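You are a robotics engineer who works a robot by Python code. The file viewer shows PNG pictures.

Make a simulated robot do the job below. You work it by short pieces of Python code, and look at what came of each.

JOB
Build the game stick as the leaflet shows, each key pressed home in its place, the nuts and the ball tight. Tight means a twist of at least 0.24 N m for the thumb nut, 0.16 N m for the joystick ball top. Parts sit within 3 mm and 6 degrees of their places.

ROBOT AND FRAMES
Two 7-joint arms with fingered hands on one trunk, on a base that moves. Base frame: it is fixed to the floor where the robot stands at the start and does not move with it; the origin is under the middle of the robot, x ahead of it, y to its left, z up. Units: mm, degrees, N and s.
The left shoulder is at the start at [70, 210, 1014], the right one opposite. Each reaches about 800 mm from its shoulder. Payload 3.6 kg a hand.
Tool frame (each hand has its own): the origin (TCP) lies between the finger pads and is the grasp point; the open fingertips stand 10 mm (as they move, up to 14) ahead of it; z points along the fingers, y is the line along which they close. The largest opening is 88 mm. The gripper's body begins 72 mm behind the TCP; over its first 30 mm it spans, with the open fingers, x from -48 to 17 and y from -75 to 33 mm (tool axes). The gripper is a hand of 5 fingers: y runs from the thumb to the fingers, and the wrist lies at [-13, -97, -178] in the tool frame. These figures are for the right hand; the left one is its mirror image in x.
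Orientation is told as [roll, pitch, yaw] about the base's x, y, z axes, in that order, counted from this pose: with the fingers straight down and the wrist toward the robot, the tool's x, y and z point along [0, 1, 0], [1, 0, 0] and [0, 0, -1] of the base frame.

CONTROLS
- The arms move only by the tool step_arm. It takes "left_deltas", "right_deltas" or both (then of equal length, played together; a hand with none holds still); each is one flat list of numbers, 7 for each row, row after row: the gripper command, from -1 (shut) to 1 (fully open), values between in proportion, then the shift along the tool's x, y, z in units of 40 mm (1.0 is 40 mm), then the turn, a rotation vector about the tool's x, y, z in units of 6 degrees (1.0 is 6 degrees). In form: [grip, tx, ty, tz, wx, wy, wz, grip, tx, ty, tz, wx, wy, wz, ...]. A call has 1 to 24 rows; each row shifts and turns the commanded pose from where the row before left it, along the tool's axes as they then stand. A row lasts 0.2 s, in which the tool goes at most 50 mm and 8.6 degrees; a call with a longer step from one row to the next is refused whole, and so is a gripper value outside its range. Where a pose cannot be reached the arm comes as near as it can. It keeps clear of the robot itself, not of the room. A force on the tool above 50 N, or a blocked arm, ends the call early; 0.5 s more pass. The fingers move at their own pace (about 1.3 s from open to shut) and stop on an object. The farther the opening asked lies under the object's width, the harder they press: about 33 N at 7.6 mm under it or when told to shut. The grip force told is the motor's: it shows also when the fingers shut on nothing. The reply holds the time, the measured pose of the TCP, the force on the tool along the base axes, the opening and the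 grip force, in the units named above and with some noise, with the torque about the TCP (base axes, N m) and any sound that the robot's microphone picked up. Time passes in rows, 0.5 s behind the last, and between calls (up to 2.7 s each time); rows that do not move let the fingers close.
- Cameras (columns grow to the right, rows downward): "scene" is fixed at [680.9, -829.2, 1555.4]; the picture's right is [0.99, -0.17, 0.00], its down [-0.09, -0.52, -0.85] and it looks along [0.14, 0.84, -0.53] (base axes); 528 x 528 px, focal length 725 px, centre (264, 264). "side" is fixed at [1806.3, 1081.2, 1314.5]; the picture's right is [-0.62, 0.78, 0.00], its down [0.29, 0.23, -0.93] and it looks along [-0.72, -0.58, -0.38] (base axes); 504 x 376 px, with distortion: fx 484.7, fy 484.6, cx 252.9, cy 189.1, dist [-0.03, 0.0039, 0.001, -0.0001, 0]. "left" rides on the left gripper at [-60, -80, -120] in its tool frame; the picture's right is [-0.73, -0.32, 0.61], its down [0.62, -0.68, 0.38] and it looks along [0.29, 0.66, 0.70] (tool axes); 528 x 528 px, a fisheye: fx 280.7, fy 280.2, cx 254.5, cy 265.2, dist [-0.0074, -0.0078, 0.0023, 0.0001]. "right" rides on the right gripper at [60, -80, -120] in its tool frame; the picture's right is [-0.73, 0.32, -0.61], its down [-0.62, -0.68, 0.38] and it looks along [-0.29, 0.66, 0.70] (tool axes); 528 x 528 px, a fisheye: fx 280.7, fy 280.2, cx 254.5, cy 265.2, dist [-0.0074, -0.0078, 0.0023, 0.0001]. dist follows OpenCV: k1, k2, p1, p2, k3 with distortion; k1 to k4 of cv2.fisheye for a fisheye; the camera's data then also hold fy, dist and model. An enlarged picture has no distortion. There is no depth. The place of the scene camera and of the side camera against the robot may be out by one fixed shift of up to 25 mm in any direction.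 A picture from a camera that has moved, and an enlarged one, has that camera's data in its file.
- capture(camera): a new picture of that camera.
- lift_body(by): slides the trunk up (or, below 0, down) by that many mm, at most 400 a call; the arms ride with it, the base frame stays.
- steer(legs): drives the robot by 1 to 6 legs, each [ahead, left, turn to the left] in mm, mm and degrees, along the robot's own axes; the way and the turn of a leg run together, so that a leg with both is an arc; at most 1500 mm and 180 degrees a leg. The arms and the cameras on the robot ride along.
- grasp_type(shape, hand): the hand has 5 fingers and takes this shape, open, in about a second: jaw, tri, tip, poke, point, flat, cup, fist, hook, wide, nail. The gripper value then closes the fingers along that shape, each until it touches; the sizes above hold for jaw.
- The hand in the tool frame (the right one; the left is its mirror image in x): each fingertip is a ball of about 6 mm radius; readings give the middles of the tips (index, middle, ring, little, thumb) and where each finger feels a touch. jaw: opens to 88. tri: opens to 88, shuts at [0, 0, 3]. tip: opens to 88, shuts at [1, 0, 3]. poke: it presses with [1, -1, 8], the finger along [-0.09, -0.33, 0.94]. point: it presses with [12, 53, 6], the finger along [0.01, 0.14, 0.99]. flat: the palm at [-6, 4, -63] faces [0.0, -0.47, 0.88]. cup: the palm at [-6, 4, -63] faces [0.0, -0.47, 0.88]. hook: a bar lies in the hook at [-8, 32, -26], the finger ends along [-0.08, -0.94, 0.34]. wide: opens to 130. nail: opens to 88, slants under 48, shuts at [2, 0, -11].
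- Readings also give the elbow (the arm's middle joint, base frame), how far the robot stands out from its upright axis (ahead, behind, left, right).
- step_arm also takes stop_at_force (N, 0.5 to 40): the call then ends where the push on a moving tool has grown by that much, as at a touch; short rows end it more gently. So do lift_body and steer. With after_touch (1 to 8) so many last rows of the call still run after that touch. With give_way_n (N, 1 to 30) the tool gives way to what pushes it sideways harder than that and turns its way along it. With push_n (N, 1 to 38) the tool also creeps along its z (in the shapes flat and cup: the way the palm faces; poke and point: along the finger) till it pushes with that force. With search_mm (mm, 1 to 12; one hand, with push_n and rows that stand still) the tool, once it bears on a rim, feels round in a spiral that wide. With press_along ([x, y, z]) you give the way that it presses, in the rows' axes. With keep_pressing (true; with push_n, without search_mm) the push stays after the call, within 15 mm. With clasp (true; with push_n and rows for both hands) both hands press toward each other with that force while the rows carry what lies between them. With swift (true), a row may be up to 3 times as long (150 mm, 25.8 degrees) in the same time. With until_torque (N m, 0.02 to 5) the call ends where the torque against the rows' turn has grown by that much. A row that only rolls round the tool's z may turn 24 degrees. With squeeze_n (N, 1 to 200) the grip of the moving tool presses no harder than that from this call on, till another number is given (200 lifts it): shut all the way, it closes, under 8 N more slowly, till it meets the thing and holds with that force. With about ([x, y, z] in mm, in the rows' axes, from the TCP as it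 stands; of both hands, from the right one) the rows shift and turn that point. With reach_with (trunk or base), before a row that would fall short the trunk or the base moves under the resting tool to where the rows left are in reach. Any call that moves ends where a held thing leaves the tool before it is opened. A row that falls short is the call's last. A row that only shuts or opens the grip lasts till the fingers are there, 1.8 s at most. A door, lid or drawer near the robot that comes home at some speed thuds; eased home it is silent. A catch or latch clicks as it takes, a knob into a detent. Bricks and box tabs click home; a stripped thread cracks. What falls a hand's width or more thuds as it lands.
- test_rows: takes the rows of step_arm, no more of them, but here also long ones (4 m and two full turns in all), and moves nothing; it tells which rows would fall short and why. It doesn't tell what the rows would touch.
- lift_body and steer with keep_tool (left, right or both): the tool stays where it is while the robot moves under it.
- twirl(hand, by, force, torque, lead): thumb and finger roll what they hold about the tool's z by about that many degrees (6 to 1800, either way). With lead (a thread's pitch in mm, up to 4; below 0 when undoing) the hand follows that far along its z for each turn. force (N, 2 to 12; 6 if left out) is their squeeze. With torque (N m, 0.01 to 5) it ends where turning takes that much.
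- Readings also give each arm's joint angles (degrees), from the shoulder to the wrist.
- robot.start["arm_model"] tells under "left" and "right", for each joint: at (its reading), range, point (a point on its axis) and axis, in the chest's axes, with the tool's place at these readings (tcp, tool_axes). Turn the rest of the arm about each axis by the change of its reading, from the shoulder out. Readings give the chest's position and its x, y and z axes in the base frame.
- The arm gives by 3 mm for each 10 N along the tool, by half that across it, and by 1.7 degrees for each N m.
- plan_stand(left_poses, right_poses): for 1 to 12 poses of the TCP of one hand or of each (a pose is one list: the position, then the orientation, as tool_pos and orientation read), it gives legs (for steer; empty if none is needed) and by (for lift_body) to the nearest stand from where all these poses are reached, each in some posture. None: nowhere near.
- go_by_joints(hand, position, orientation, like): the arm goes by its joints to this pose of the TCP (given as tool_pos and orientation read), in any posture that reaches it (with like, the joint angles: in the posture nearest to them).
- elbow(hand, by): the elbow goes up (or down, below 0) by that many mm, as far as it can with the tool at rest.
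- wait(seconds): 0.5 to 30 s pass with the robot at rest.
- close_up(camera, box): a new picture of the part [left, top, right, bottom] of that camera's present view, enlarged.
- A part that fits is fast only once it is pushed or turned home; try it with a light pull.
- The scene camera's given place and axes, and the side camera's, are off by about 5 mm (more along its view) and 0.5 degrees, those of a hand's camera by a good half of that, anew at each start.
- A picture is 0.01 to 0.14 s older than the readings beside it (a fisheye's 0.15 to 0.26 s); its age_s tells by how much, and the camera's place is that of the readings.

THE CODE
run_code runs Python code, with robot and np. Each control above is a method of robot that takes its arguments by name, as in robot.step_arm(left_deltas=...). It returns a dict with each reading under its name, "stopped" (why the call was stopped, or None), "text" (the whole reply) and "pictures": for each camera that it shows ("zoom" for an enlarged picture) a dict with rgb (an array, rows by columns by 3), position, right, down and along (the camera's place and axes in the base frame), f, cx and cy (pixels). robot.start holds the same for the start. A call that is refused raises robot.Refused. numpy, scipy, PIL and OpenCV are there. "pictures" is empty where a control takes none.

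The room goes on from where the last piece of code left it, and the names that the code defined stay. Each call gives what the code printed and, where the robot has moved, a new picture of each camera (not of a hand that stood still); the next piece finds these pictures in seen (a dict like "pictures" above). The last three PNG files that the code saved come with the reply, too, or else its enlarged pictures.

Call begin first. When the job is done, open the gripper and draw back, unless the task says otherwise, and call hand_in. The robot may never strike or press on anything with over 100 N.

Request:
begin()

```text
The code runs in /workdir/runs/start0.
t: 0.0
left_tool_pos: [507.0, 257.6, 1007.3]
left_orientation: [0.0, 0.2, 0.0]
left_contact_force: [-0.2, -0.1, -0.1]
left_moment: [0.02, -0.05, -0.02]
left_finger_gap: 87.4
left_gripper_force: 0.1
left_shape: jaw
left_fingertips: [[-4.7, 48.4, 2.0], [9.4, 50.0, 3.0], [22.9, 49.7, 0.3], [36.5, 48.1, -16.6], [-0.8, -49.7, 0.9]]
left_joint angles: [122.7, 62.6, -96.7, 111.7, 84.2, -80.9, 49.7]
left_elbow: [213.5, 467.3, 1101.4]
right_tool_pos: [532.6, -198.9, 982.6]
right_orientation: [0.0, 0.2, -0.1]
right_contact_force: [0.7, -0.5, 0.4]
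right_moment: [0.0, -0.03, 0.0]
right_finger_gap: 87.6
right_gripper_force: 0.0
right_shape: jaw
right_fingertips: [[5.2, 48.9, 2.1], [-9.5, 49.8, 2.8], [-22.8, 50.2, 0.1], [-36.0, 48.2, -15.8], [0.1, -50.3, 1.0]]
right_joint angles: [113.5, 53.4, -91.8, 109.9, 78.0, -80.9, 57.7]
right_elbow: [259.0, -439.1, 1093.7]
trunk travel left (down, up): [-550.0, 390.0]
robot x, y, heading: [1.9, 2.2, -0.2]
stands out: [596.0, 267.0, 538.0, 504.0]
chest position: [3.3, -0.2, 1013.7]
chest axes: [[1.0, 0.0, -0.0026], [0.0, 1.0, -0.0002], [0.0026, 0.0002, 1.0]]
at 0 s; pictures: scene, right, left, side
```

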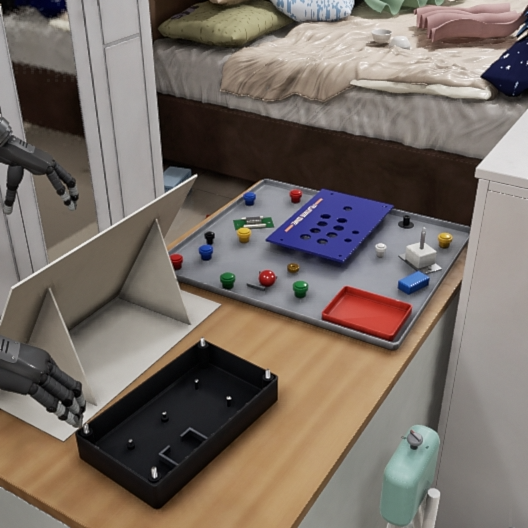

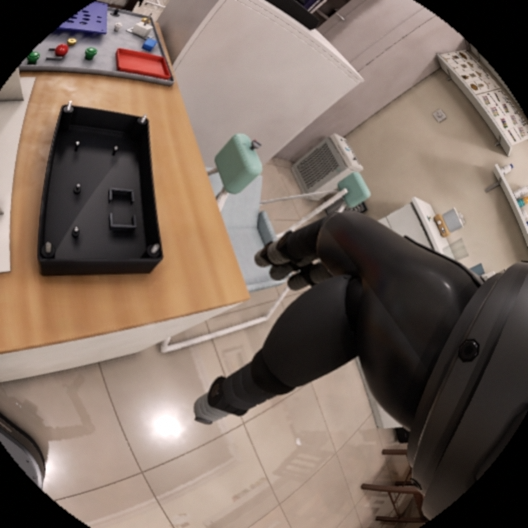

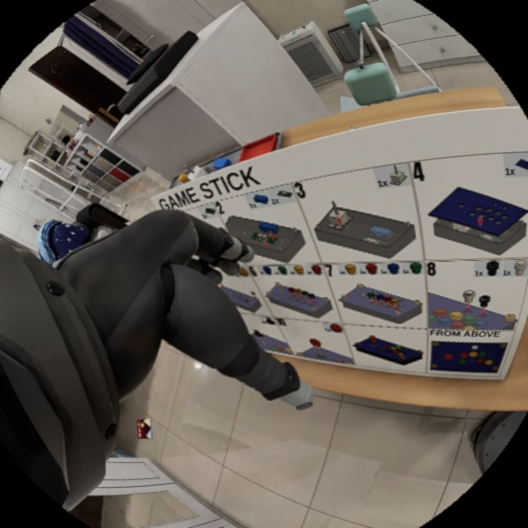

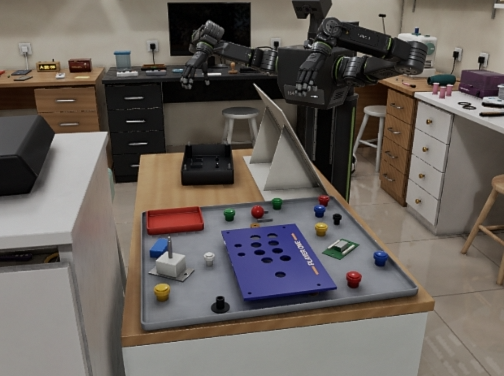

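```python
import json
print(robot.start.keys())
for k,v in robot.start['pictures'].items():
    print(k,{kk:(vv if kk!='rgb' else vv.shape) for kk,vv in v.items()})
print(robot.start['arm_model'])
r=robot.close_up(camera='left',box=[200,150,528,400])
print(r['text'])
r=robot.close_up(camera='scene',box=[160,170,480,360])
r=robot.close_up(camera='side',box=[130,185,430,340])
```

```text
dict_keys(['stopped', 'text', 't', 'left_tool_pos', 'left_orientation', 'left_contact_force', 'left_moment', 'left_finger_gap', 'left_gripper_force', 'left_shape', 'left_fingertips', 'left_joint angles', 'left_elbow', 'right_tool_pos', 'right_orientation', 'right_contact_force', 'right_moment', 'right_finger_gap', 'right_gripper_force', 'right_shape', 'right_fingertips', 'right_joint angles', 'right_elbow', 'trunk travel left (down, up)', 'robot x, y, heading', 'stands out', 'chest position', 'chest axes', 'pictures', 'arm_model'])
scene {'position': array([ 680.9, -829.2, 1555.4]), 'right': array([ 0.9858, -0.1681,  0.    ]), 'down': array([-0.0884, -0.5182, -0.8507]), 'along': array([ 0.143 ,  0.8386, -0.5257]), 'f': 725.3, 'cx': 264.0, 'cy': 264.0, 'age_s': 0.045, 'rgb': (528, 528, 3)}
right {'position': array([ 453.6, -140.3, 1101.8]), 'right': array([ 0.3225, -0.7252,  0.6083]), 'down': array([-0.6812, -0.624 , -0.3828]), 'along': array([ 0.6572, -0.2909, -0.6952]), 'f': 280.7, 'cx': 254.5, 'cy': 265.2, 'fy': 280.2, 'dist': array([-0.0074, -0.0078,  0.0023,  0.0001]), 'model': 'fisheye', 'age_s': 0.248, 'rgb': (528, 528, 3)}
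left {'position': array([ 428.4,  196.7, 1129.3]), 'right': array([-0.3244, -0.7255, -0.607 ]), 'down': array([-0.6808,  0.6245, -0.3825]), 'along': array([ 0.6566,  0.2892, -0.6965]), 'f': 280.7, 'cx': 254.5, 'cy': 265.2, 'fy': 280.2, 'dist': array([-0.0074, -0.0078,  0.0023,  0.0001]), 'model': 'fisheye', 'age_s': 0.188, 'rgb': (528, 528, 3)}
side {'position': array([1806.3, 1081.2, 1314.5]), 'right': array([-0.6246,  0.7809,  0.    ]), 'down': array([ 0.2936,  0.2349, -0.9266]), 'along': array([-0.7236, -0.5788, -0.376 ]), 'f': 484.7, 'cx': 252.9, 'cy': 189.1, 'fy': 484.6, 'dist': array([-0.03  ,  0.0039,  0.001 , -0.0001,  0.    ]), 'model': 'radial', 'age_s': 0.031, 'rgb': (376, 504, 3)}
{'left': {'at': [122.73, 62.6, -96.73, 111.73, 84.15, -80.93, 49.72], 'range': [[-66.0, 170.0], [-23.0, 147.0], [-147.0, 147.0], [2.0, 144.0], [-164.0, 164.0], [-81.0, 81.0], [-172.0, 172.0]], 'point': [[67.3, 142.2, 0.4], [67.3, 210.1, 0.4], [102.9, 291.8, 23.4], [209.3, 469.1, 88.1], [284.7, 418.0, 123.3], [404.3, 268.8, 174.9], [437.6, 268.8, 131.1]], 'axis': [[0.0, -1.0, -0.0002], [-0.5429, -0.0002, 0.8398], [-0.3865, -0.8877, -0.25], [0.4518, 0.0541, -0.8905], [-0.6038, 0.7534, -0.2606], [-0.6073, -0.6465, -0.4618], [-0.605, -0.0003, 0.7962]], 'slides': [False, False, False, False, False, False, False], 'tcp': [501.9, 256.3, -2.6], 'tool_axes': [[-0.0002, 1.0, 0.0003], [1.0, 0.0002, 0.0041], [0.0041, 0.0003, -1.0]]}, 'right': {'at': [113.55, 53.37, -91.82, 109.94, 77.96, -80.92, 57.66], 'range': [[-66.0, 170.0], [-23.0, 147.0], [-147.0, 147.0], [2.0, 144.0], [-164.0, 164.0], [-81.0, 81.0], [-172.0, 172.0]], 'point': [[67.3, -142.6, 0.3], [67.3, -210.5, 0.3], [117.6, -284.4, 22.3], [256.7, -439.3, 82.3], [327.2, -377.6, 109.9], [429.4, -212.5, 148.4], [462.7, -212.4, 104.6]], 'axis':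 [[0.0, -1.0, -0.0002], [0.4019, 0.0002, -0.9157], [0.5463, -0.8026, 0.2396], [-0.3784, 0.0187, 0.9254], [0.5162, 0.8342, 0.1942], [0.6725, -0.5351, 0.5112], [0.6052, 0.0001, -0.7961]], 'slides': [False, False, False, False, False, False, False], 'tcp': [527.0, -199.8, -29.1], 'tool_axes': [[0.0001, 1.0, 0.0002], [1.0, -0.0001, 0.0042], [0.0042, 0.0002, -1.0]]}}
0.94 times; it has an f, cx and cy of its own
at 0 s; pictures: 002_zoom.png, 003_zoom.png, 004_zoom.png
```

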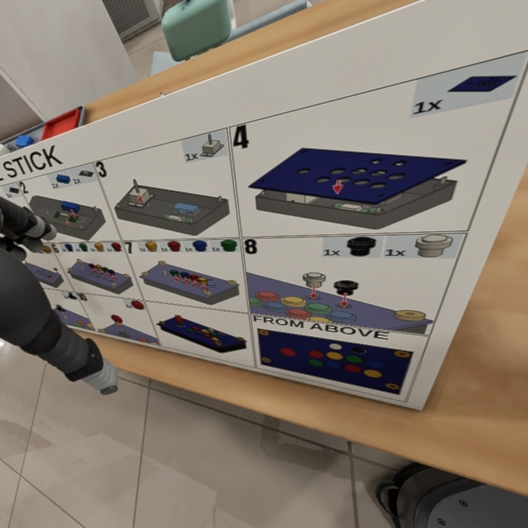

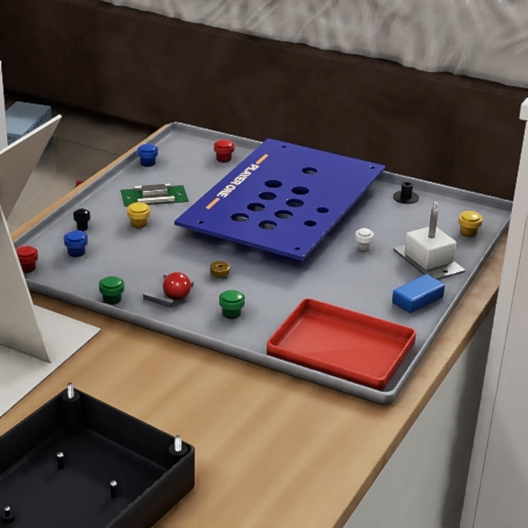

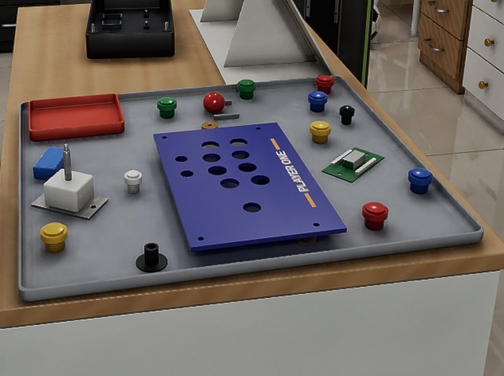

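```python
import cv2, os
from PIL import Image
from scipy.spatial.transform import Rotation as Rot
np.set_printoptions(precision=1,suppress=True,linewidth=160)
def ray(p,u,v):
    f=p['f'];fy=p.get('fy',f)
    K=np.array([[f,0,p['cx']],[0,fy,p['cy']],[0,0,1.]])
    pt=np.array([[[u,v]]],float)
    m=p.get('model')
    if m=='fisheye':
        x=(u-p['cx'])/f;y=(v-p['cy'])/fy
        td=np.hypot(x,y);th=td;k=p['dist']
        for i in range(20):
            th=td/(1+k[0]*th**2+k[1]*th**4+k[2]*th**6+k[3]*th**8)
        s=np.sin(th)/max(td,1e-9)
        d=np.array([x*s,y*s,np.cos(th)])
    elif m=='radial':
        x,y=cv2.undistortPoints(pt,K,np.array(p['dist'],float))[0,0]; d=np.array([x,y,1])
    else:
        d=np.array([(u-p['cx'])/f,(v-p['cy'])/fy,1])
    w=d[0]*np.array(p['right'])+d[1]*np.array(p['down'])+d[2]*np.array(p['along'])
    return np.array(p['position'],float),w/np.linalg.norm(w)
def proj(p,X):
    d=np.array(X,float)-p['position']
    c=np.array([d@p['right'],d@p['down'],d@p['along']])
    f=p['f'];fy=p.get('fy',f);m=p.get('model')
    if m=='fisheye':
        r=np.hypot(c[0],c[1]);th=np.arctan2(r,c[2]);k=p['dist']
        td=th*(1+k[0]*th**2+k[1]*th**4+k[2]*th**6+k[3]*th**8)
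        x,y=c[0]/max(r,1e-9)*td,c[1]/max(r,1e-9)*td
    else:
        x,y=c[0]/c[2],c[1]/c[2]
        if m=='radial':
            k1,k2,p1,p2,k3=p['dist'];r2=x*x+y*y;s=1+k1*r2+k2*r2*r2+k3*r2**3
            x,y=x*s+2*p1*x*y+p2*(r2+2*x*x),y*s+p1*(r2+2*y*y)+2*p2*x*y
    return np.array([p['cx']+f*x,p['cy']+fy*y])
def tri(*obs):
    A=np.zeros((3,3));b=np.zeros(3);rs=[]
    for p,u,v in obs:
        o,d=ray(p,u,v);M=np.eye(3)-np.outer(d,d);A+=M;b+=M@o;rs.append((o,M))
    X=np.linalg.solve(A,b)
    return X,np.array([np.linalg.norm(M@(X-o)) for o,M in rs])
def onz(p,u,v,z):
    o,d=ray(p,u,v);return o+d*(z-o[2])/d[2]
P0=robot.start['pictures']
sc,sd,rc,lc=P0['scene'],P0['side'],P0['right'],P0['left']
for n,a,b in [('red ball',(267,278),(257,212)),('green1',(301,288),(229,213)),('yellow far',(445,239),(162,291)),('blue',(250,198),(380,258)),('white',(380,249),(209,258)),('leaflet top far',(196,175),(330,199)),]:
    print(n,tri((sc,*a),(sd,*b)))
print('ball sc-rc',tri((sc,267,278),(rc,62,50),(sd,257,212)))
print('stud',tri((sc,203,341),(rc,70,103)),tri((sc,268,373),(rc,145,118)))
print('stud',tri((sc,86,424),(rc,47,243)),tri((sc,154,468),(rc,154,245)))
```

```text
red ball (array([889.7, 361.5, 776. ]), array([0.4, 0.4]))
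green1 (array([947. , 312.2, 778.9]), array([1.5, 1.5]))
yellow far (array([1294.9,  446.3,  778.1]), array([0.1, 0.1]))
blue (array([910.2, 720.2, 775.2]), array([1.2, 1.2]))
white (array([1144.4,  429.5,  777.4]), array([0.5, 0.5]))
leaflet top far (array([801.2, 559.9, 875.6]), array([46.5, 46.5]))
ball sc-rc (array([886.9, 359.2, 772.6]), array([4.9, 5.8, 1.9]))
stud (array([741.9, 137.7, 805.8]), array([2.4, 2.4])) (array([834. ,  37.1, 804.7]), array([4.4, 4.4]))
stud (array([556.4, -34.8, 813.3]), array([2., 2.])) (array([ 648.7, -129.7,  808.2]), array([2.2, 2.2]))
at 0 s; pictures: none, as the robot has not moved
```

```python
zt=755
print('side table corners')
for u,v in [(140,155),(121,335),(434,300),(250,149),(330,210)]: print((u,v),onz(sd,u,v,zt))
print('scene table edge')
for u,v in [(468,258),(300,528),(0,470),(90,528),(160,258),(264,179)]: print((u,v),onz(sc,u,v,zt))
print('right cam table')
for u,v in [(249,295),(0,352),(176,84)]: print((u,v),onz(rc,u,v,zt))
print('left cam table')
for u,v in [(500,89),(528,408),(312,387),(503,378)]: print((u,v),onz(lc,u,v,zt))
print('tray')
for u,v in [(395,347),(264,180),(468,229),(165,256)]: print((u,v),onz(sc,u,v,zt+10))
for u,v in [(143,329),(418,292),(142,211),(327,197)]: print((u,v),onz(sd,u,v,zt+10))
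print('leaflet base')
for u,v in [(221,305),(63,440)]: print((u,v),onz(sc,u,v,zt))
print(tri((sc,196,175),(sd,289,112)),tri((sc,13,287),(sd,254,83)))
print('cabinet',tri((sc,477,170),(sd,107,132)))
print('cabinet floor',onz(rc,292,165,0))
import matplotlib
print(matplotlib.__version__)
```

```text
side table corners
(140, 155) [ 728.2 -319.4  755. ]
(121, 335) [1410.4  466.1  755. ]
(434, 300) [960.2 861.3 755. ]
(250, 149) [415.1 -45.9 755. ]
(330, 210) [716.3 483.5 755. ]
scene table edge
(468, 258) [1330.6  398.6  755. ]
(300, 528) [ 834.  -214.4  755. ]
(0, 470) [429.6 -44.1 755. ]
(90, 528) [ 560.5 -167.8  755. ]
(160, 258) [684.6 508.7 755. ]
(264, 179) [969.  860.5 755. ]
right cam table
(249, 295) [ 721.6 -299.4  755. ]
(0, 352) [431.6 -56.3 755. ]
(176, 84) [1078.6  117.3  755. ]
left cam table
(500, 89) [ 709.8 -282.2  755. ]
(528, 408) [327.6 121.1 755. ]
(312, 387) [525.4 353.  755. ]
(503, 378) [383.4 129.7 755. ]
tray
(395, 347) [1075.4  120.9  765. ]
(264, 180) [964.4 833.5 765. ]
(468, 229) [1373.3  502.1  765. ]
(165, 256) [695.3 498.4 765. ]
(143, 329) [1382.8  494.   765. ]
(418, 292) [968.1 830.6 765. ]
(142, 211) [1060.4   98.8  765. ]
(327, 197) [662.1 441.2 765. ]
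leaflet base
(221, 305) [791.9 313.6 755. ]
(63, 440) [515.1   1.1 755. ]
(array([ 757.3,  360.2, 1015.5]), array([6.3, 6.3])) (array([ 484.3,   25.9, 1022.2]), array([3.5, 3.5]))
cabinet (array([1227.5,  225.3, 1043.9]), array([0., 0.]))
cabinet floor [2723.8 -514.2    0. ]
Traceback (most recent call last):
  File "code3", line 19, in <module>
    import matplotlib
ModuleNotFoundError: No module named 'matplotlib'
at 0 s; pictures: none, as the robot has not moved
```

```python
import time
R0=np.array([[0,1,0],[1,0,0],[0,0,-1.]]).T
def Rof(o): return Rot.from_euler('xyz',o,degrees=True).as_matrix()@R0
def Oof(R): return Rot.from_matrix(R@R0.T).as_euler('xyz',degrees=True)
S=dict(robot.start)
G={'left':1.0,'right':1.0}
def upd(r):
    for k,v in r.items():
        if k not in('pictures',): S[k]=v
    return r
def pose(h): return np.array(S[h+'_tool_pos'],float),Rof(S[h+'_orientation'])
def mkrows(p0,Ra,p1,Rb,g,step=35,astep=7,nmin=1):
    rv=Rot.from_matrix(Ra.T@Rb).as_rotvec(degrees=True)
    n=max(nmin,int(np.ceil(np.linalg.norm(p1-p0)/step)),int(np.ceil(np.linalg.norm(rv)/astep)))
    rows=[];R=Ra.copy();dR=Rot.from_rotvec(rv/n,degrees=True).as_matrix()
    for i in range(n):
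        rows.append([g,*(R.T@((p1-p0)/n)/40),*(rv/n/6)]);R=R@dR
    return rows
def flat(rows): return [float(x) for r in rows for x in r]
def st(h):
    print(h,'pos',np.array(S[h+'_tool_pos']),'ori',np.array(S[h+'_orientation']),'F',np.array(S[h+'_contact_force']),'M',S[h+'_moment'],'gap',S[h+'_finger_gap'],'gf',S[h+'_gripper_force'],'stop',S.get('stopped'))
def run(h,rows,**kw):
    r=None
    for i in range(0,len(rows),24):
        r=upd(robot.step_arm(**{h+'_deltas':flat(rows[i:i+24])},**kw))
        if r['stopped']: break
    return r
def test(h,p1,o1=None):
    p0,Ra=pose(h);Rb=Ra if o1 is None else (Rof(o1) if np.ndim(o1)==1 else o1)
    rows=mkrows(p0,Ra,np.array(p1,float),Rb,G[h],step=50,astep=8.5)
    if len(rows)>24: rows=mkrows(p0,Ra,np.array(p1,float),Rb,G[h],step=1e4,astep=1e4,nmin=24)
    return robot.test_rows(**{h+'_deltas':flat(rows)})['text']
def move(h,p1,o1=None,step=35,astep=7,g=None,quiet=False,**kw):
    if g is not None: G[h]=g
    p0,Ra=pose(h);Rb=Ra if o1 is None else (Rof(o1) if np.ndim(o1)==1 else o1)
    r=run(h,mkrows(p0,Ra,np.array(p1,float),Rb,G[h],step,astep),**kw)
    if not quiet: st(h)
    return r
print(test('left',[430,400,1050],[0,-10,-40]))
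print(test('left',[430,440,1020],[0,-15,-45]))
```

```text
every row is in reach
left fingertips at the last pose, as now bent (base frame): [[463.0, 364.0, 1058.0], [473.0, 374.0, 1058.0], [481.0, 385.0, 1061.0], [486.0, 398.0, 1076.0], [391.0, 430.0, 1042.0]]
every row is in reach
left fingertips at the last pose, as now bent (base frame): [[459.0, 401.0, 1033.0], [470.0, 410.0, 1032.0], [479.0, 421.0, 1035.0], [484.0, 434.0, 1050.0], [395.0, 473.0, 1008.0]]
at 0 s; pictures: scene, side
```

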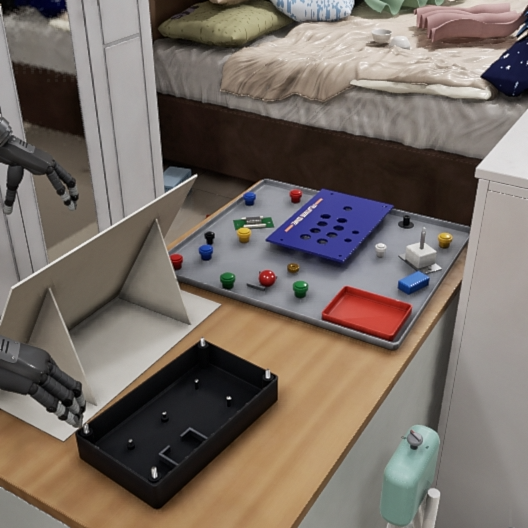

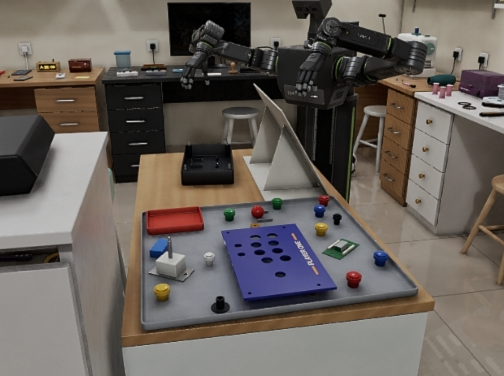

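```python
CAM={}
for h in('left','right'):
    p,R=pose(h);c=P0[h]
    CAM[h]=dict(pos=R.T@(c['position']-p),right=R.T@c['right'],down=R.T@c['down'],along=R.T@c['along'])
    print(h,CAM[h]['pos'])
def cam(h,p,o):
    R=Rof(o) if np.ndim(o)==1 else o
    c={k:v for k,v in P0[h].items() if k!='rgb'}
    c['position']=np.array(p)+R@CAM[h]['pos']
    for k in('right','down','along'): c[k]=R@CAM[h][k]
    return c
LF=[(484,26,1022),(757,360,1015),(656,464,755),(383,130,755)]
for p,o in [([430,400,1050],[0,-10,-40]),([480,420,980],[0,-15,-30]),([480,430,980],[0,-15,-15]),([500,430,980],[0,-25,-25]),([520,400,980],[0,-25,-25])]:
    c=cam('left',p,o);print(p,o,c['position'],[proj(c,x) for x in LF]); print(test('left',p,o))
```

```text
left [ -60.9  -79.  -121.7]
right [  58.5  -79.5 -118.9]
[430, 400, 1050] [0, -10, -40] [ 315.   417.  1156.2] [array([355.7,  69.9]), array([155.6, 261.7]), array([270.2, 385.2]), array([465.1, 232.4])]
every row is in reach
left fingertips at the last pose, as now bent (base frame): [[463.0, 364.0, 1058.0], [473.0, 374.0, 1058.0], [481.0, 385.0, 1061.0], [486.0, 398.0, 1076.0], [391.0, 430.0, 1042.0]]
[480, 420, 980] [0, -15, -30] [ 356.2  421.2 1077.1] [array([409. ,  11.3]), array([168.2, 206.4]), array([282.9, 369.4]), array([530.8, 214.6])]
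every row is in reach
left fingertips at the last pose, as now bent (base frame): [[518.0, 391.0, 993.0], [526.0, 402.0, 992.0], [532.0, 415.0, 995.0], [534.0, 429.0, 1010.0], [438.0, 443.0, 968.0]]
[480, 430, 980] [0, -15, -15] [ 360.1  399.1 1077.1] [array([479.2,  -8.6]), array([207.4, 162.3]), array([302. , 338.3]), array([576.7, 237.5])]
every row is in reach
left fingertips at the last pose, as now bent (base frame): [[524.0, 412.0, 993.0], [529.0, 425.0, 992.0], [532.0, 439.0, 995.0], [529.0, 453.0, 1010.0], [433.0, 441.0, 968.0]]
[500, 430, 980] [0, -25, -25] [ 362.7  426.8 1056.9] [array([453.5,  18.1]), array([211. , 207.6]), array([312.7, 387.1]), array([580. , 235.5])]
every row is in reach
left fingertips at the last pose, as now bent (base frame): [[538.0, 405.0, 1001.0], [545.0, 417.0, 1001.0], [550.0, 431.0, 1003.0], [547.0, 446.0, 1017.0], [458.0, 448.0, 960.0]]
[520, 400, 980] [0, -25, -25] [ 382.7  396.8 1056.9] [array([461.8,  17. ]), array([198.9, 223.2]), array([305.8, 409.6]), array([591.2, 256.2])]
every row is in reach
left fingertips at the last pose, as now bent (base frame): [[558.0, 375.0, 1001.0], [565.0, 387.0, 1001.0], [570.0, 401.0, 1003.0], [567.0, 416.0, 1017.0], [478.0, 418.0, 960.0]]
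at 0 s; pictures: scene, side
```

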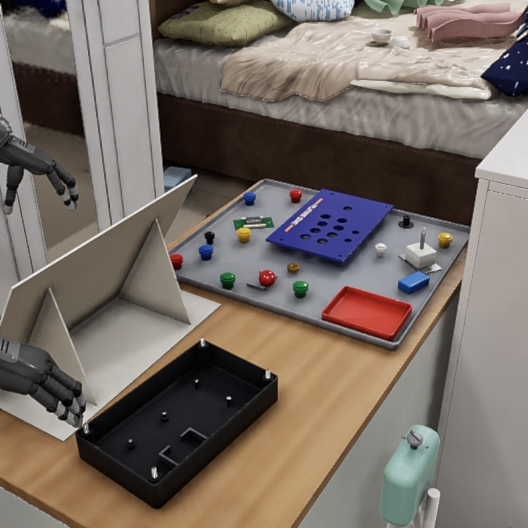

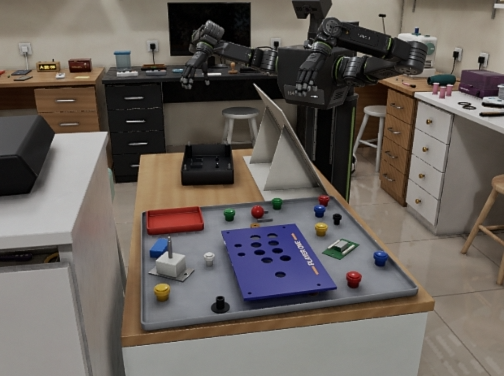

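```python
r=move('left',[470,440,960],[0,-15,-20])
print(r['text'])
```

```text
left pos [468.7 439.5 963.6] ori [  0.  -15.4 -19.8] F [ 1.4  0.2 -1.7] M [0.0, -0.03, 0.03] gap 87.4 gf 0.1 stop None
t: 2.6
left_tool_pos: [468.7, 439.5, 963.6]
left_orientation: [0.0, -15.4, -19.8]
left_contact_force: [1.4, 0.2, -1.7]
left_moment: [0.0, -0.03, 0.03]
left_finger_gap: 87.4
left_gripper_force: 0.1
left_shape: jaw
left_fingertips: [[-4.7, 48.4, 2.0], [9.4, 50.0, 3.0], [22.9, 49.7, 0.3], [36.5, 48.1, -16.6], [-0.8, -49.7, 0.9]]
left_joint angles: [118.4, 96.9, -97.7, 106.6, 101.4, -58.7, -10.3]
left_elbow: [64.1, 515.7, 1006.0]
right_tool_pos: [532.1, -197.6, 982.3]
right_orientation: [-0.1, 0.2, -0.1]
right_contact_force: [-0.2, -0.5, 0.3]
right_moment: [-0.02, -0.03, 0.02]
right_finger_gap: 87.6
right_gripper_force: 0.0
right_shape: jaw
right_fingertips: [[5.2, 48.9, 2.1], [-9.5, 49.8, 2.8], [-22.8, 50.2, 0.1], [-36.0, 48.2, -15.8], [0.1, -50.3, 1.0]]
right_joint angles: [113.6, 53.2, -91.8, 109.7, 78.1, -81.0, 57.6]
right_elbow: [260.3, -440.2, 1093.4]
left joints allow a turn about the tool's z of: [50.0, -60.0]
trunk travel left (down, up): [-550.0, 390.0]
robot x, y, heading: [1.9, 2.2, -0.2]
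stands out: [596.0, 267.0, 579.0, 503.0]
chest position: [2.4, 1.2, 1013.7]
chest axes: [[1.0, 0.0, -0.002], [0.0, 1.0, -0.0007], [0.002, 0.0007, 1.0]]
at 3 s; pictures: scene, left, side
```

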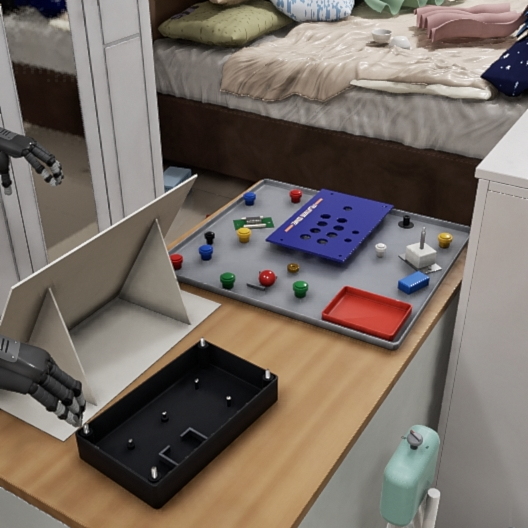

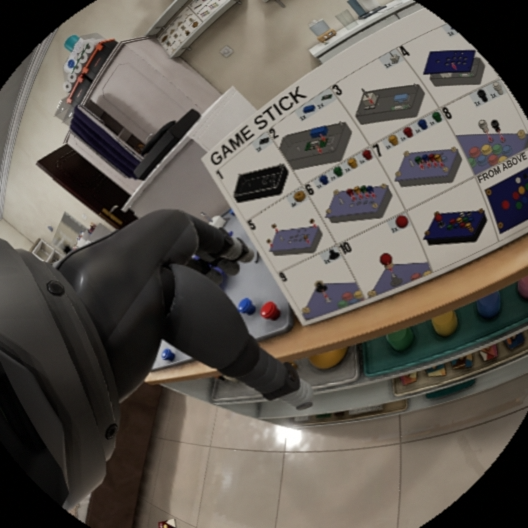

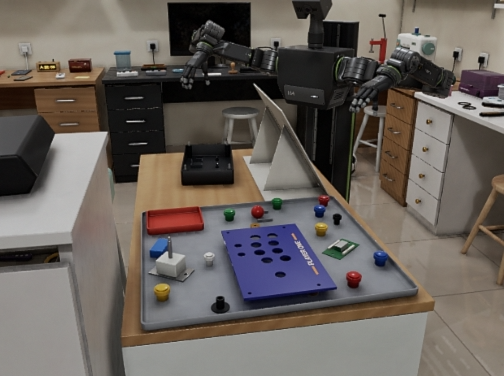

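```python
def zoom(c,u,v,hw,name=None):
    H,W=(376,504) if c=='side' else (528,528)
    box=[int(max(0,u-hw)),int(max(0,v-hw)),int(min(W,u+hw)),int(min(H,v+hw))]
    r=robot.close_up(camera=c,box=box)
    z=r['pictures']['zoom']
    if name: Image.fromarray(z['rgb']).save(name)
    return z
z1=zoom('left',258,175,48);z2=zoom('left',315,135,48);z3=zoom('left',385,92,48)
print({k:v for k,v in z1.items() if k!='rgb'})
```

```text
{'position': array([ 345.1,  419.6, 1057.4]), 'right': array([-0.4, -0.6, -0.7]), 'down': array([-0.3,  0.8, -0.6]), 'along': array([ 0.9, -0. , -0.5]), 'f': 1339.7, 'cx': 244.9, 'cy': 731.3, 'age_s': 0.19}
at 3 s; pictures: 016_zoom.png, 017_zoom.png, 018_zoom.png
```

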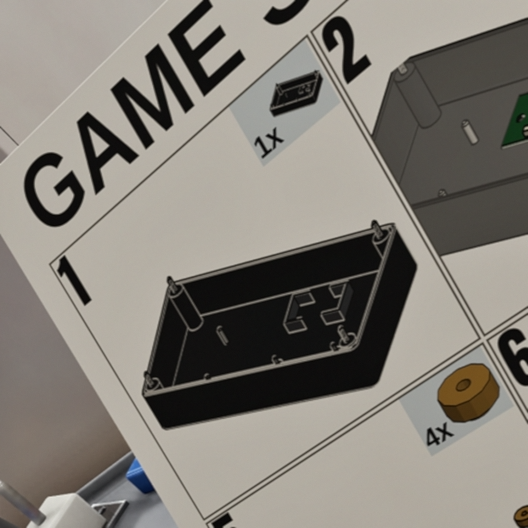

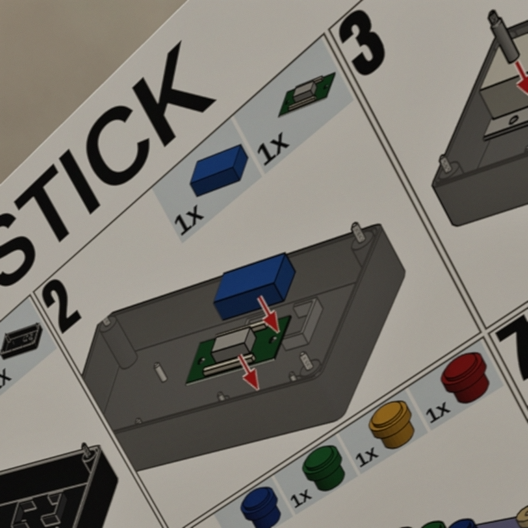

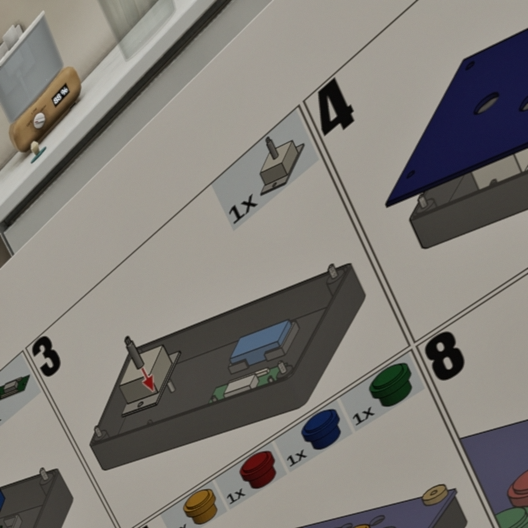

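```python
z5=zoom('left',290,230,48);z6=zoom('left',352,195,48);z7=zoom('left',422,155,48)
```

```text
at 3 s; pictures: 019_zoom.png, 020_zoom.png, 021_zoom.png
```

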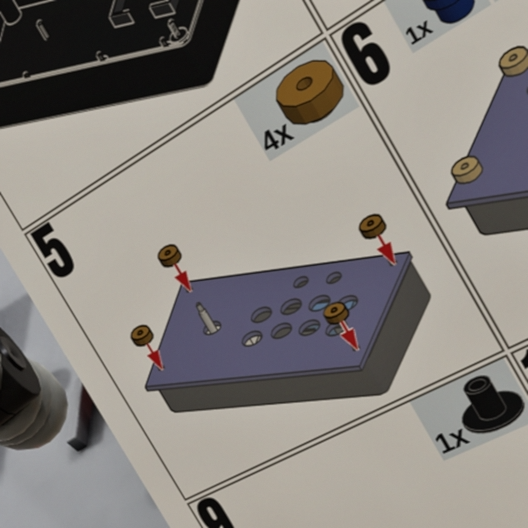

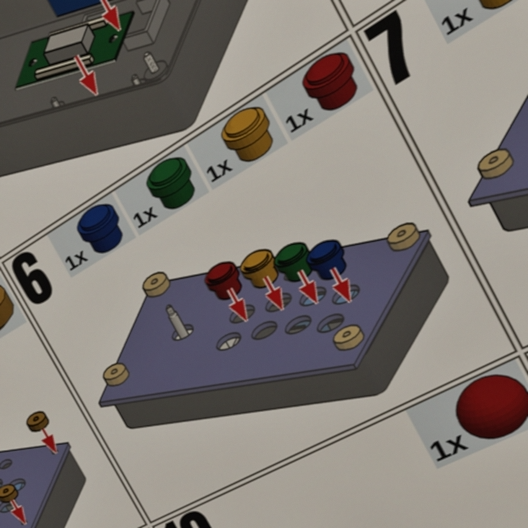

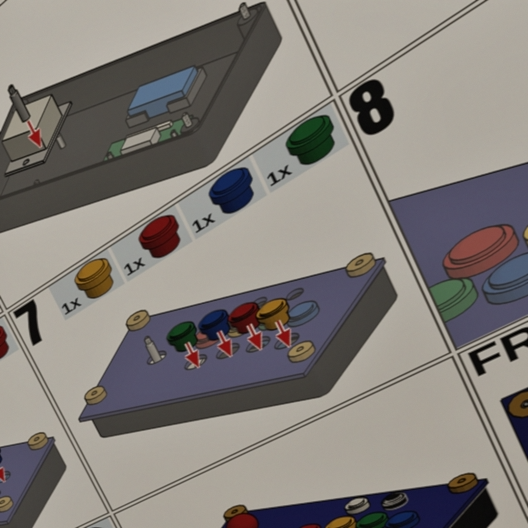

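```python
z9=zoom('left',322,285,45);z10=zoom('left',388,255,48);z11=zoom('left',455,220,48)
```

```text
at 3 s; pictures: 022_zoom.png, 023_zoom.png, 024_zoom.png
```

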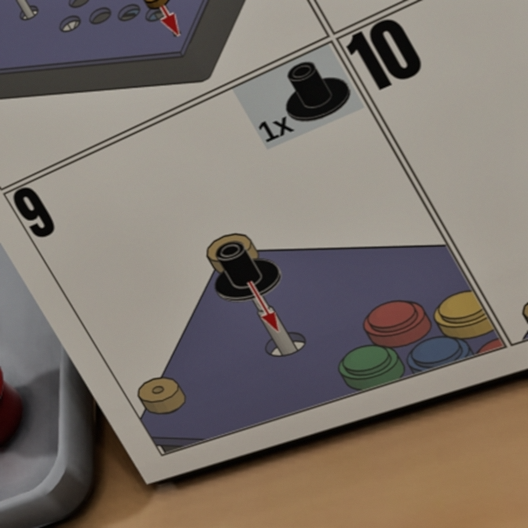

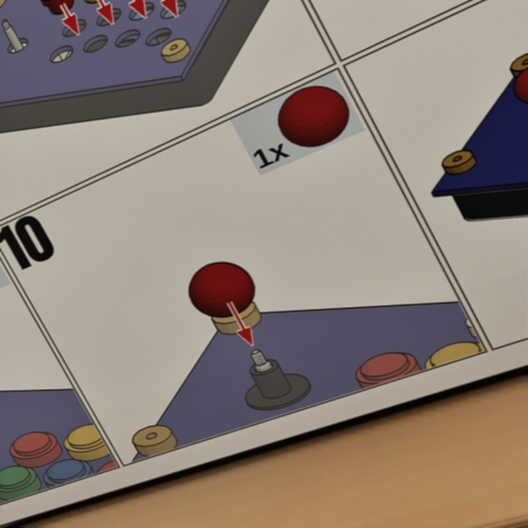

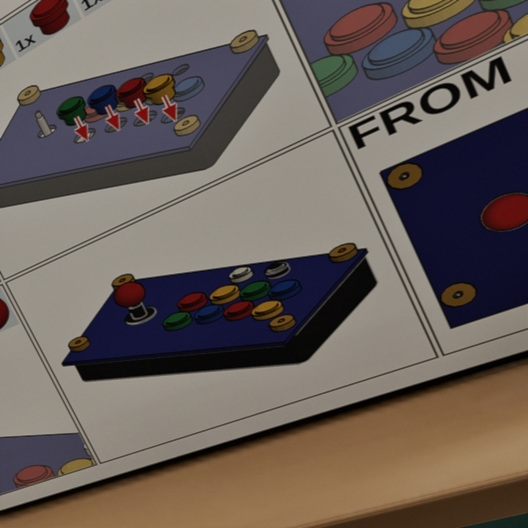

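```python
r=move('left',[440,290,960],[0,-15,-35])
c=robot.capture(camera='left')['pictures']['left']
```

```text
left pos [441.2 288.6 958. ] ori [ -0.2 -14.6 -35.1] F [ 0.6 -0.5 -0.1] M [-0.01, 0.0, 0.02] gap 87.4 gf 0.1 stop None
at 4 s; pictures: scene, left, side
```

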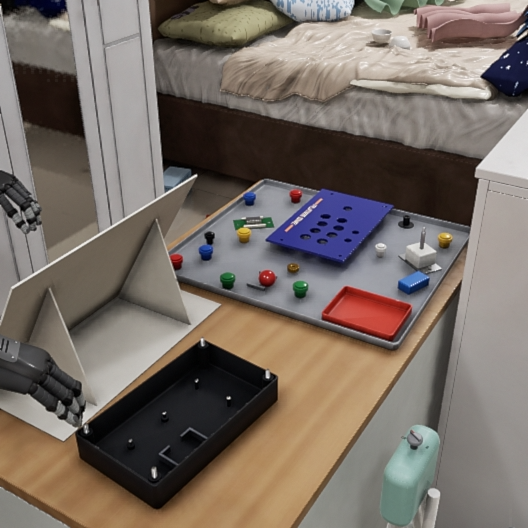

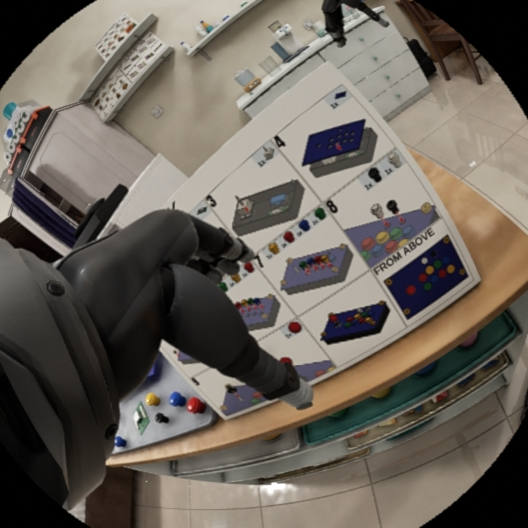

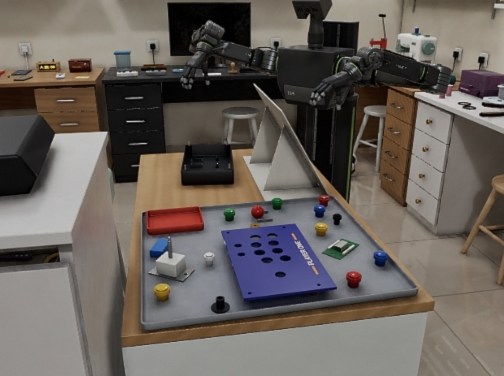

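```python
z4=zoom('left',338,140,52);z8=zoom('left',390,205,52);z12=zoom('left',425,275,55)
```

```text
at 4 s; pictures: 028_zoom.png, 029_zoom.png, 030_zoom.png
```

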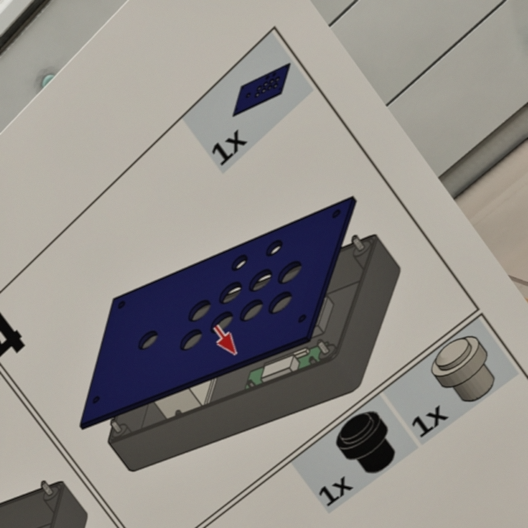

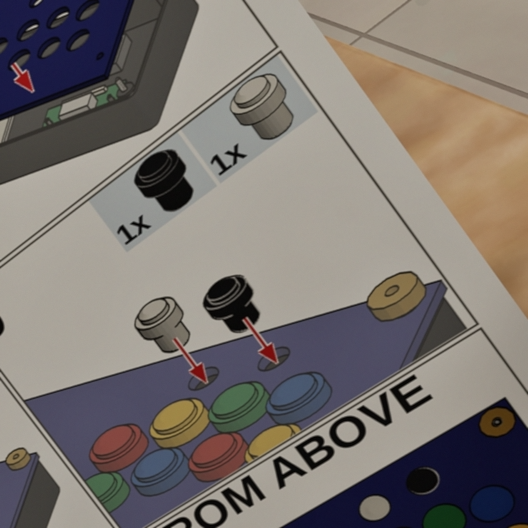

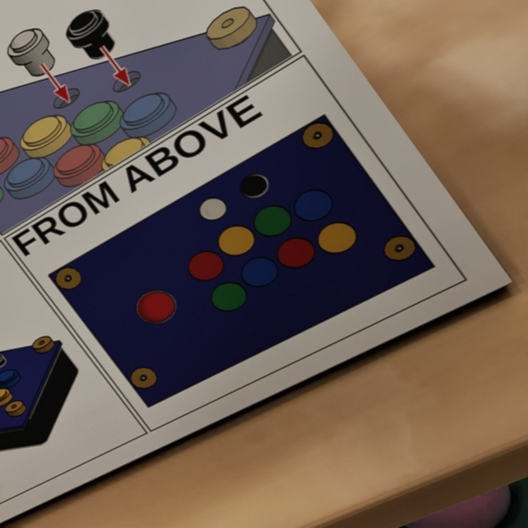

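```python
z3b=zoom('left',266,200,48);za=zoom('scene',270,272,44);zb=zoom('side',300,265,60)
```

```text
at 4 s; pictures: 031_zoom.png, 032_zoom.png, 033_zoom.png
```

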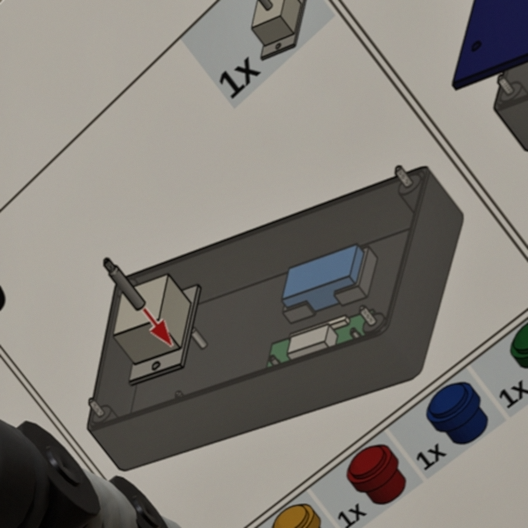

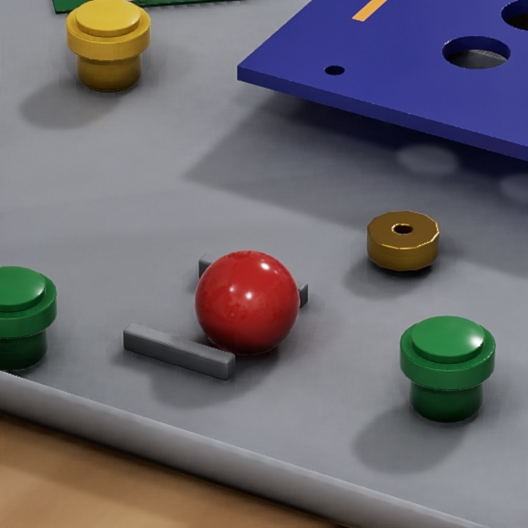

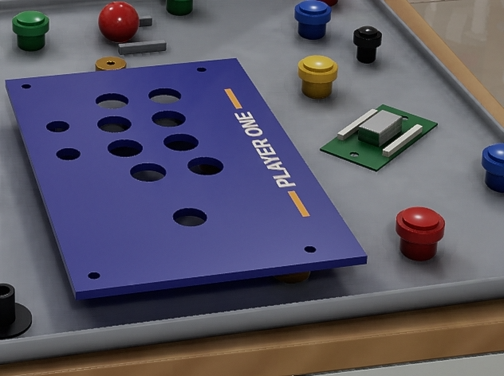

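```python
np.set_printoptions(precision=2,suppress=True,linewidth=160)
for i in range(5):
    r=upd(robot.wait(seconds=0.5))
    c=robot.capture(camera='right')
    print(r['right_tool_pos'],r['right_orientation'],r['robot x, y, heading'],r['chest position'],c['pictures']['right']['position'],np.round(c['pictures']['right']['along'],4).tolist())
print(c.keys())
z=zoom('right',100,190,100)
z=zoom('scene',180,425,104)
```

```text
[532.1, -197.8, 982.2] [0.0, 0.2, -0.1] [1.9, 2.2, -0.2] [2.5, 0.9, 1013.7] [ 453.7 -141.1 1102.3] [0.6554, -0.2908, -0.6971]
[532.1, -197.8, 982.2] [0.0, 0.2, -0.1] [1.9, 2.2, -0.2] [2.5, 0.9, 1013.7] [ 453.7 -141.1 1102.3] [0.6554, -0.2908, -0.6971]
[532.1, -197.8, 982.2] [0.0, 0.2, -0.1] [1.9, 2.2, -0.2] [2.5, 0.9, 1013.7] [ 453.7 -141.1 1102.3] [0.6554, -0.2908, -0.6971]
[532.1, -197.8, 982.2] [0.0, 0.2, -0.1] [1.9, 2.2, -0.2] [2.5, 0.9, 1013.7] [ 453.7 -141.1 1102.3] [0.6554, -0.2908, -0.6971]
[532.1, -197.8, 982.2] [0.0, 0.2, -0.1] [1.9, 2.2, -0.2] [2.5, 0.9, 1013.7] [ 453.7 -141.1 1102.3] [0.6554, -0.2908, -0.6971]
dict_keys(['stopped', 'text', 'taken', 'pictures'])
at 7 s; pictures: scene, side, 044_zoom.png, 045_zoom.png
```

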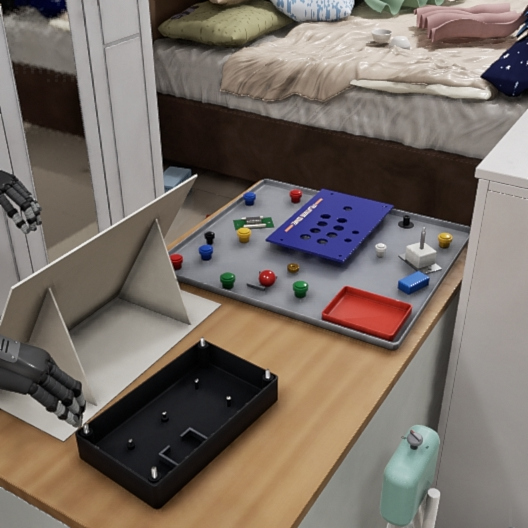

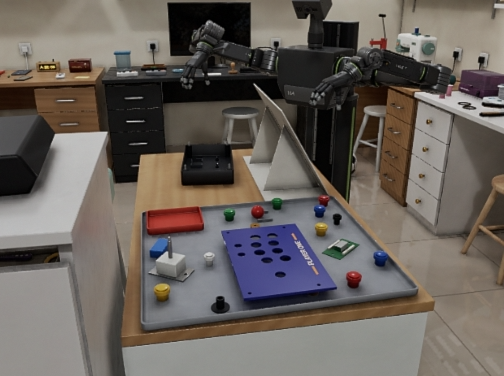

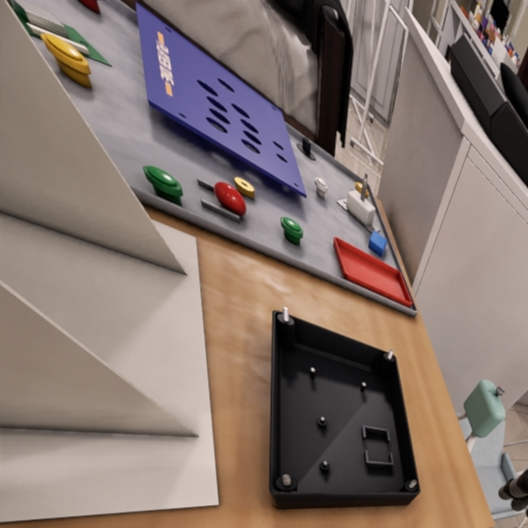

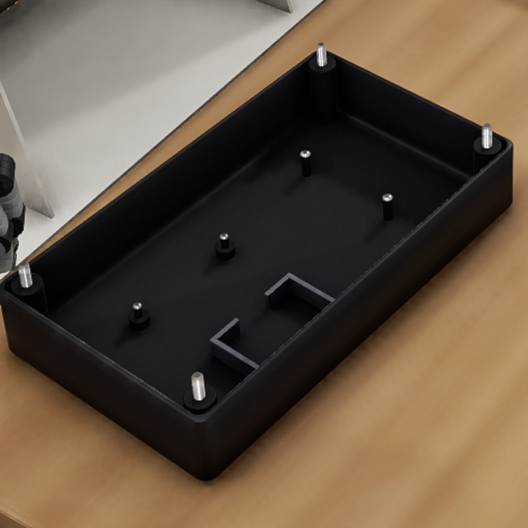

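```python
for h in('left','right'):
    c=robot.capture(camera=h)['pictures'][h];p,R=pose(h)
    print(h,R.T@(c['position']-p),np.round(R.T@c['along'],4).tolist(),np.round(CAM[h]['along'],4).tolist())
U=np.array([np.cos(np.radians(49)),np.sin(np.radians(49)),0]);V=np.array([U[1],-U[0],0]);D=np.array([300,70,0.])
def uv(X): X=np.array(X,float);X=np.r_[X,0] if len(X)==2 else X;return np.array([(X-D)@U,(X-D)@V,X[2]])
def xy(u,v,z=0): return D+u*U+v*V+np.array([0,0,z])
for n,(u,v) in dict(blackdesk1=(113,183),blackdesk2=(168,175),stool=(222,150),stool2=(356,178),stool2b=(385,180),wood=(380,197),white1=(408,212),white2=(438,232),stool3=(461,258),robotbase=(340,215)).items():
    X=onz(sd,u,v,0);print(n,X,uv(X))
for n,(u,v) in dict(chairleg=(165,348),chair2=(275,318)).items():
    X=onz(rc,u,v,0);print(n,X,uv(X))
print('bed',[uv(onz(sc,u,v,0)) for u,v in[(200,170),(260,180)]])
z=zoom('side',370,130,125)
z=zoom('right',250,400,128)
```

```text
left [ -59.75  -78.76 -120.65] [0.2913, 0.6562, 0.6962] [0.2892, 0.659, 0.6942]
right [  56.56  -78.92 -119.83] [-0.2897, 0.6583, 0.6948] [-0.2898, 0.6601, 0.6929]
blackdesk1 [ -166.41 -1833.87     0.  ] [-1742.86   897.04     0.  ]
blackdesk2 [ -539.01 -1640.43     0.  ] [-1841.32   488.94     0.  ]
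stool [-1281.31 -1745.       0.  ] [-2407.23    -2.68     0.  ]
stool2 [-1393.41  -467.32     0.  ] [-1516.49  -925.52     0.  ]
stool2b [-1492.98  -275.18     0.  ] [-1436.81 -1126.72     0.  ]
wood [-1161.55  -161.72     0.  ] [-1133.74  -951.03     0.  ]
white1 [-1043.62    88.57     0.  ] [ -867.48 -1026.22     0.  ]
white2 [-881.9   340.01    0.  ] [ -571.61 -1069.14     0.  ]
stool3 [-654.03  543.33    0.  ] [ -268.68 -1030.55     0.  ]
robotbase [-727.49 -234.03    0.  ] [-903.54 -576.      0.  ]
chairleg [ 810.6  -399.42    0.  ] [-19.29 693.32   0.  ]
chair2 [1292.79 -846.9     0.  ] [ -40.67 1350.81    0.  ]
bed [array([ 2338.17, -1193.14,     0.  ]), array([2396.25, -865.26,    0.  ])]
at 7 s; pictures: 049_zoom.png, 050_zoom.png
```

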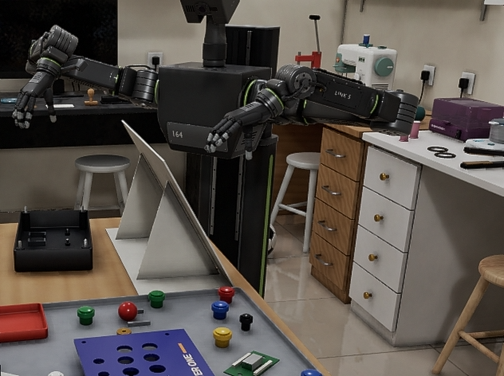

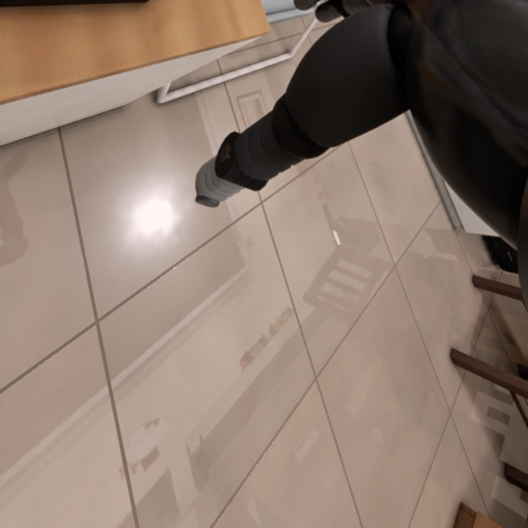

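```python
def base(): 
    x,y,a=S['robot x, y, heading'];return np.array([x,y,0.]),a
def rel(f,l,z):
    b,a=base();c,s=np.cos(np.radians(a)),np.sin(np.radians(a));return b+np.array([c*f-s*l,s*f+c*l,z])
def lift(by,**kw):
    r=upd(robot.lift_body(by=by,**kw));print('chest',S['chest position'],r['stopped']);return r
lift(130)
st('left');st('right')
print(test('left',rel(420,200,1100),[0,0,0]),test('right',rel(420,-200,1100),[0,0,0]))
move('left',rel(420,200,1100),[0,0,0])
r=move('right',rel(420,-200,1100),[0,0,0])
print(r['text'])
```

```text
chest [2.8, 0.6, 1144.4] None
left pos [ 440.9  288.4 1086.9] ori [ -0.2 -14.6 -35.1] F [0.2 0.  0.1] M [-0.01, 0.01, 0.0] gap 87.4 gf 0.0 stop None
right pos [ 532.  -199.5 1111.6] ori [ 0.   0.2 -0.1] F [0.1 0.2 0.6] M [-0.01, 0.04, 0.01] gap 87.6 gf 0.0 stop None
every row is in reach
left fingertips at the last pose, as now bent (base frame): [[472.0, 196.0, 1099.0], [473.0, 210.0, 1098.0], [473.0, 224.0, 1101.0], [471.0, 237.0, 1117.0], [373.0, 202.0, 1100.0]] every row is in reach
right fingertips at the last pose, as now bent (base frame): [[469.0, -195.0, 1099.0], [470.0, -209.0, 1098.0], [470.0, -223.0, 1101.0], [468.0, -236.0, 1117.0], [370.0, -200.0, 1100.0]]
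left pos [ 421.5  201.  1101.5] ori [ 0.3 -0.1  0.2] F [-0.2 -0.4 -0.5] M [-0.01, 0.01, 0.01] gap 87.4 gf 0.1 stop None
right pos [ 421.7 -199.6 1096.8] ori [-0.2 -0.2  0. ] F [ 0.  -0.3 -0.3] M [-0.01, -0.01, 0.0] gap 87.5 gf 0.0 stop None
t: 12.4
left_tool_pos: [422.4, 198.6, 1101.6]
left_orientation: [0.3, -0.1, 0.1]
left_contact_force: [0.6, 0.3, 0.2]
left_moment: [0.01, 0.03, -0.01]
left_finger_gap: 87.4
left_gripper_force: 0.1
left_shape: jaw
left_fingertips: [[-4.7, 48.4, 2.0], [9.4, 50.0, 3.0], [22.9, 49.7, 0.3], [36.5, 48.1, -16.6], [-0.8, -49.7, 0.9]]
left_joint angles: [131.3, 63.8, -104.3, 134.1, 83.7, -81.3, 70.5]
left_elbow: [196.5, 473.2, 1245.1]
right_tool_pos: [421.7, -199.6, 1096.8]
right_orientation: [-0.2, -0.2, 0.0]
right_contact_force: [0.0, -0.3, -0.3]
right_moment: [-0.01, -0.01, 0.0]
right_finger_gap: 87.5
right_gripper_force: 0.0
right_shape: jaw
right_fingertips: [[5.2, 48.9, 2.1], [-9.5, 49.8, 2.8], [-22.8, 50.2, 0.1], [-36.0, 48.2, -15.8], [0.1, -50.3, 1.0]]
right_joint angles: [139.2, 62.9, -113.7, 134.7, 84.5, -76.8, 71.4]
right_elbow: [189.2, -470.5, 1258.9]
right joints allow a turn about the tool's z of: [70.0, -120.0]
trunk travel left (down, up): [-680.0, 260.0]
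robot x, y, heading: [1.9, 2.2, -0.2]
stands out: [487.0, 267.0, 538.0, 538.0]
chest position: [4.0, 2.1, 1142.8]
chest axes: [[1.0, 0.0, -0.0024], [0.0, 1.0, -0.0001], [0.0024, 0.0001, 1.0]]
at 12 s; pictures: scene, right, left, side
```

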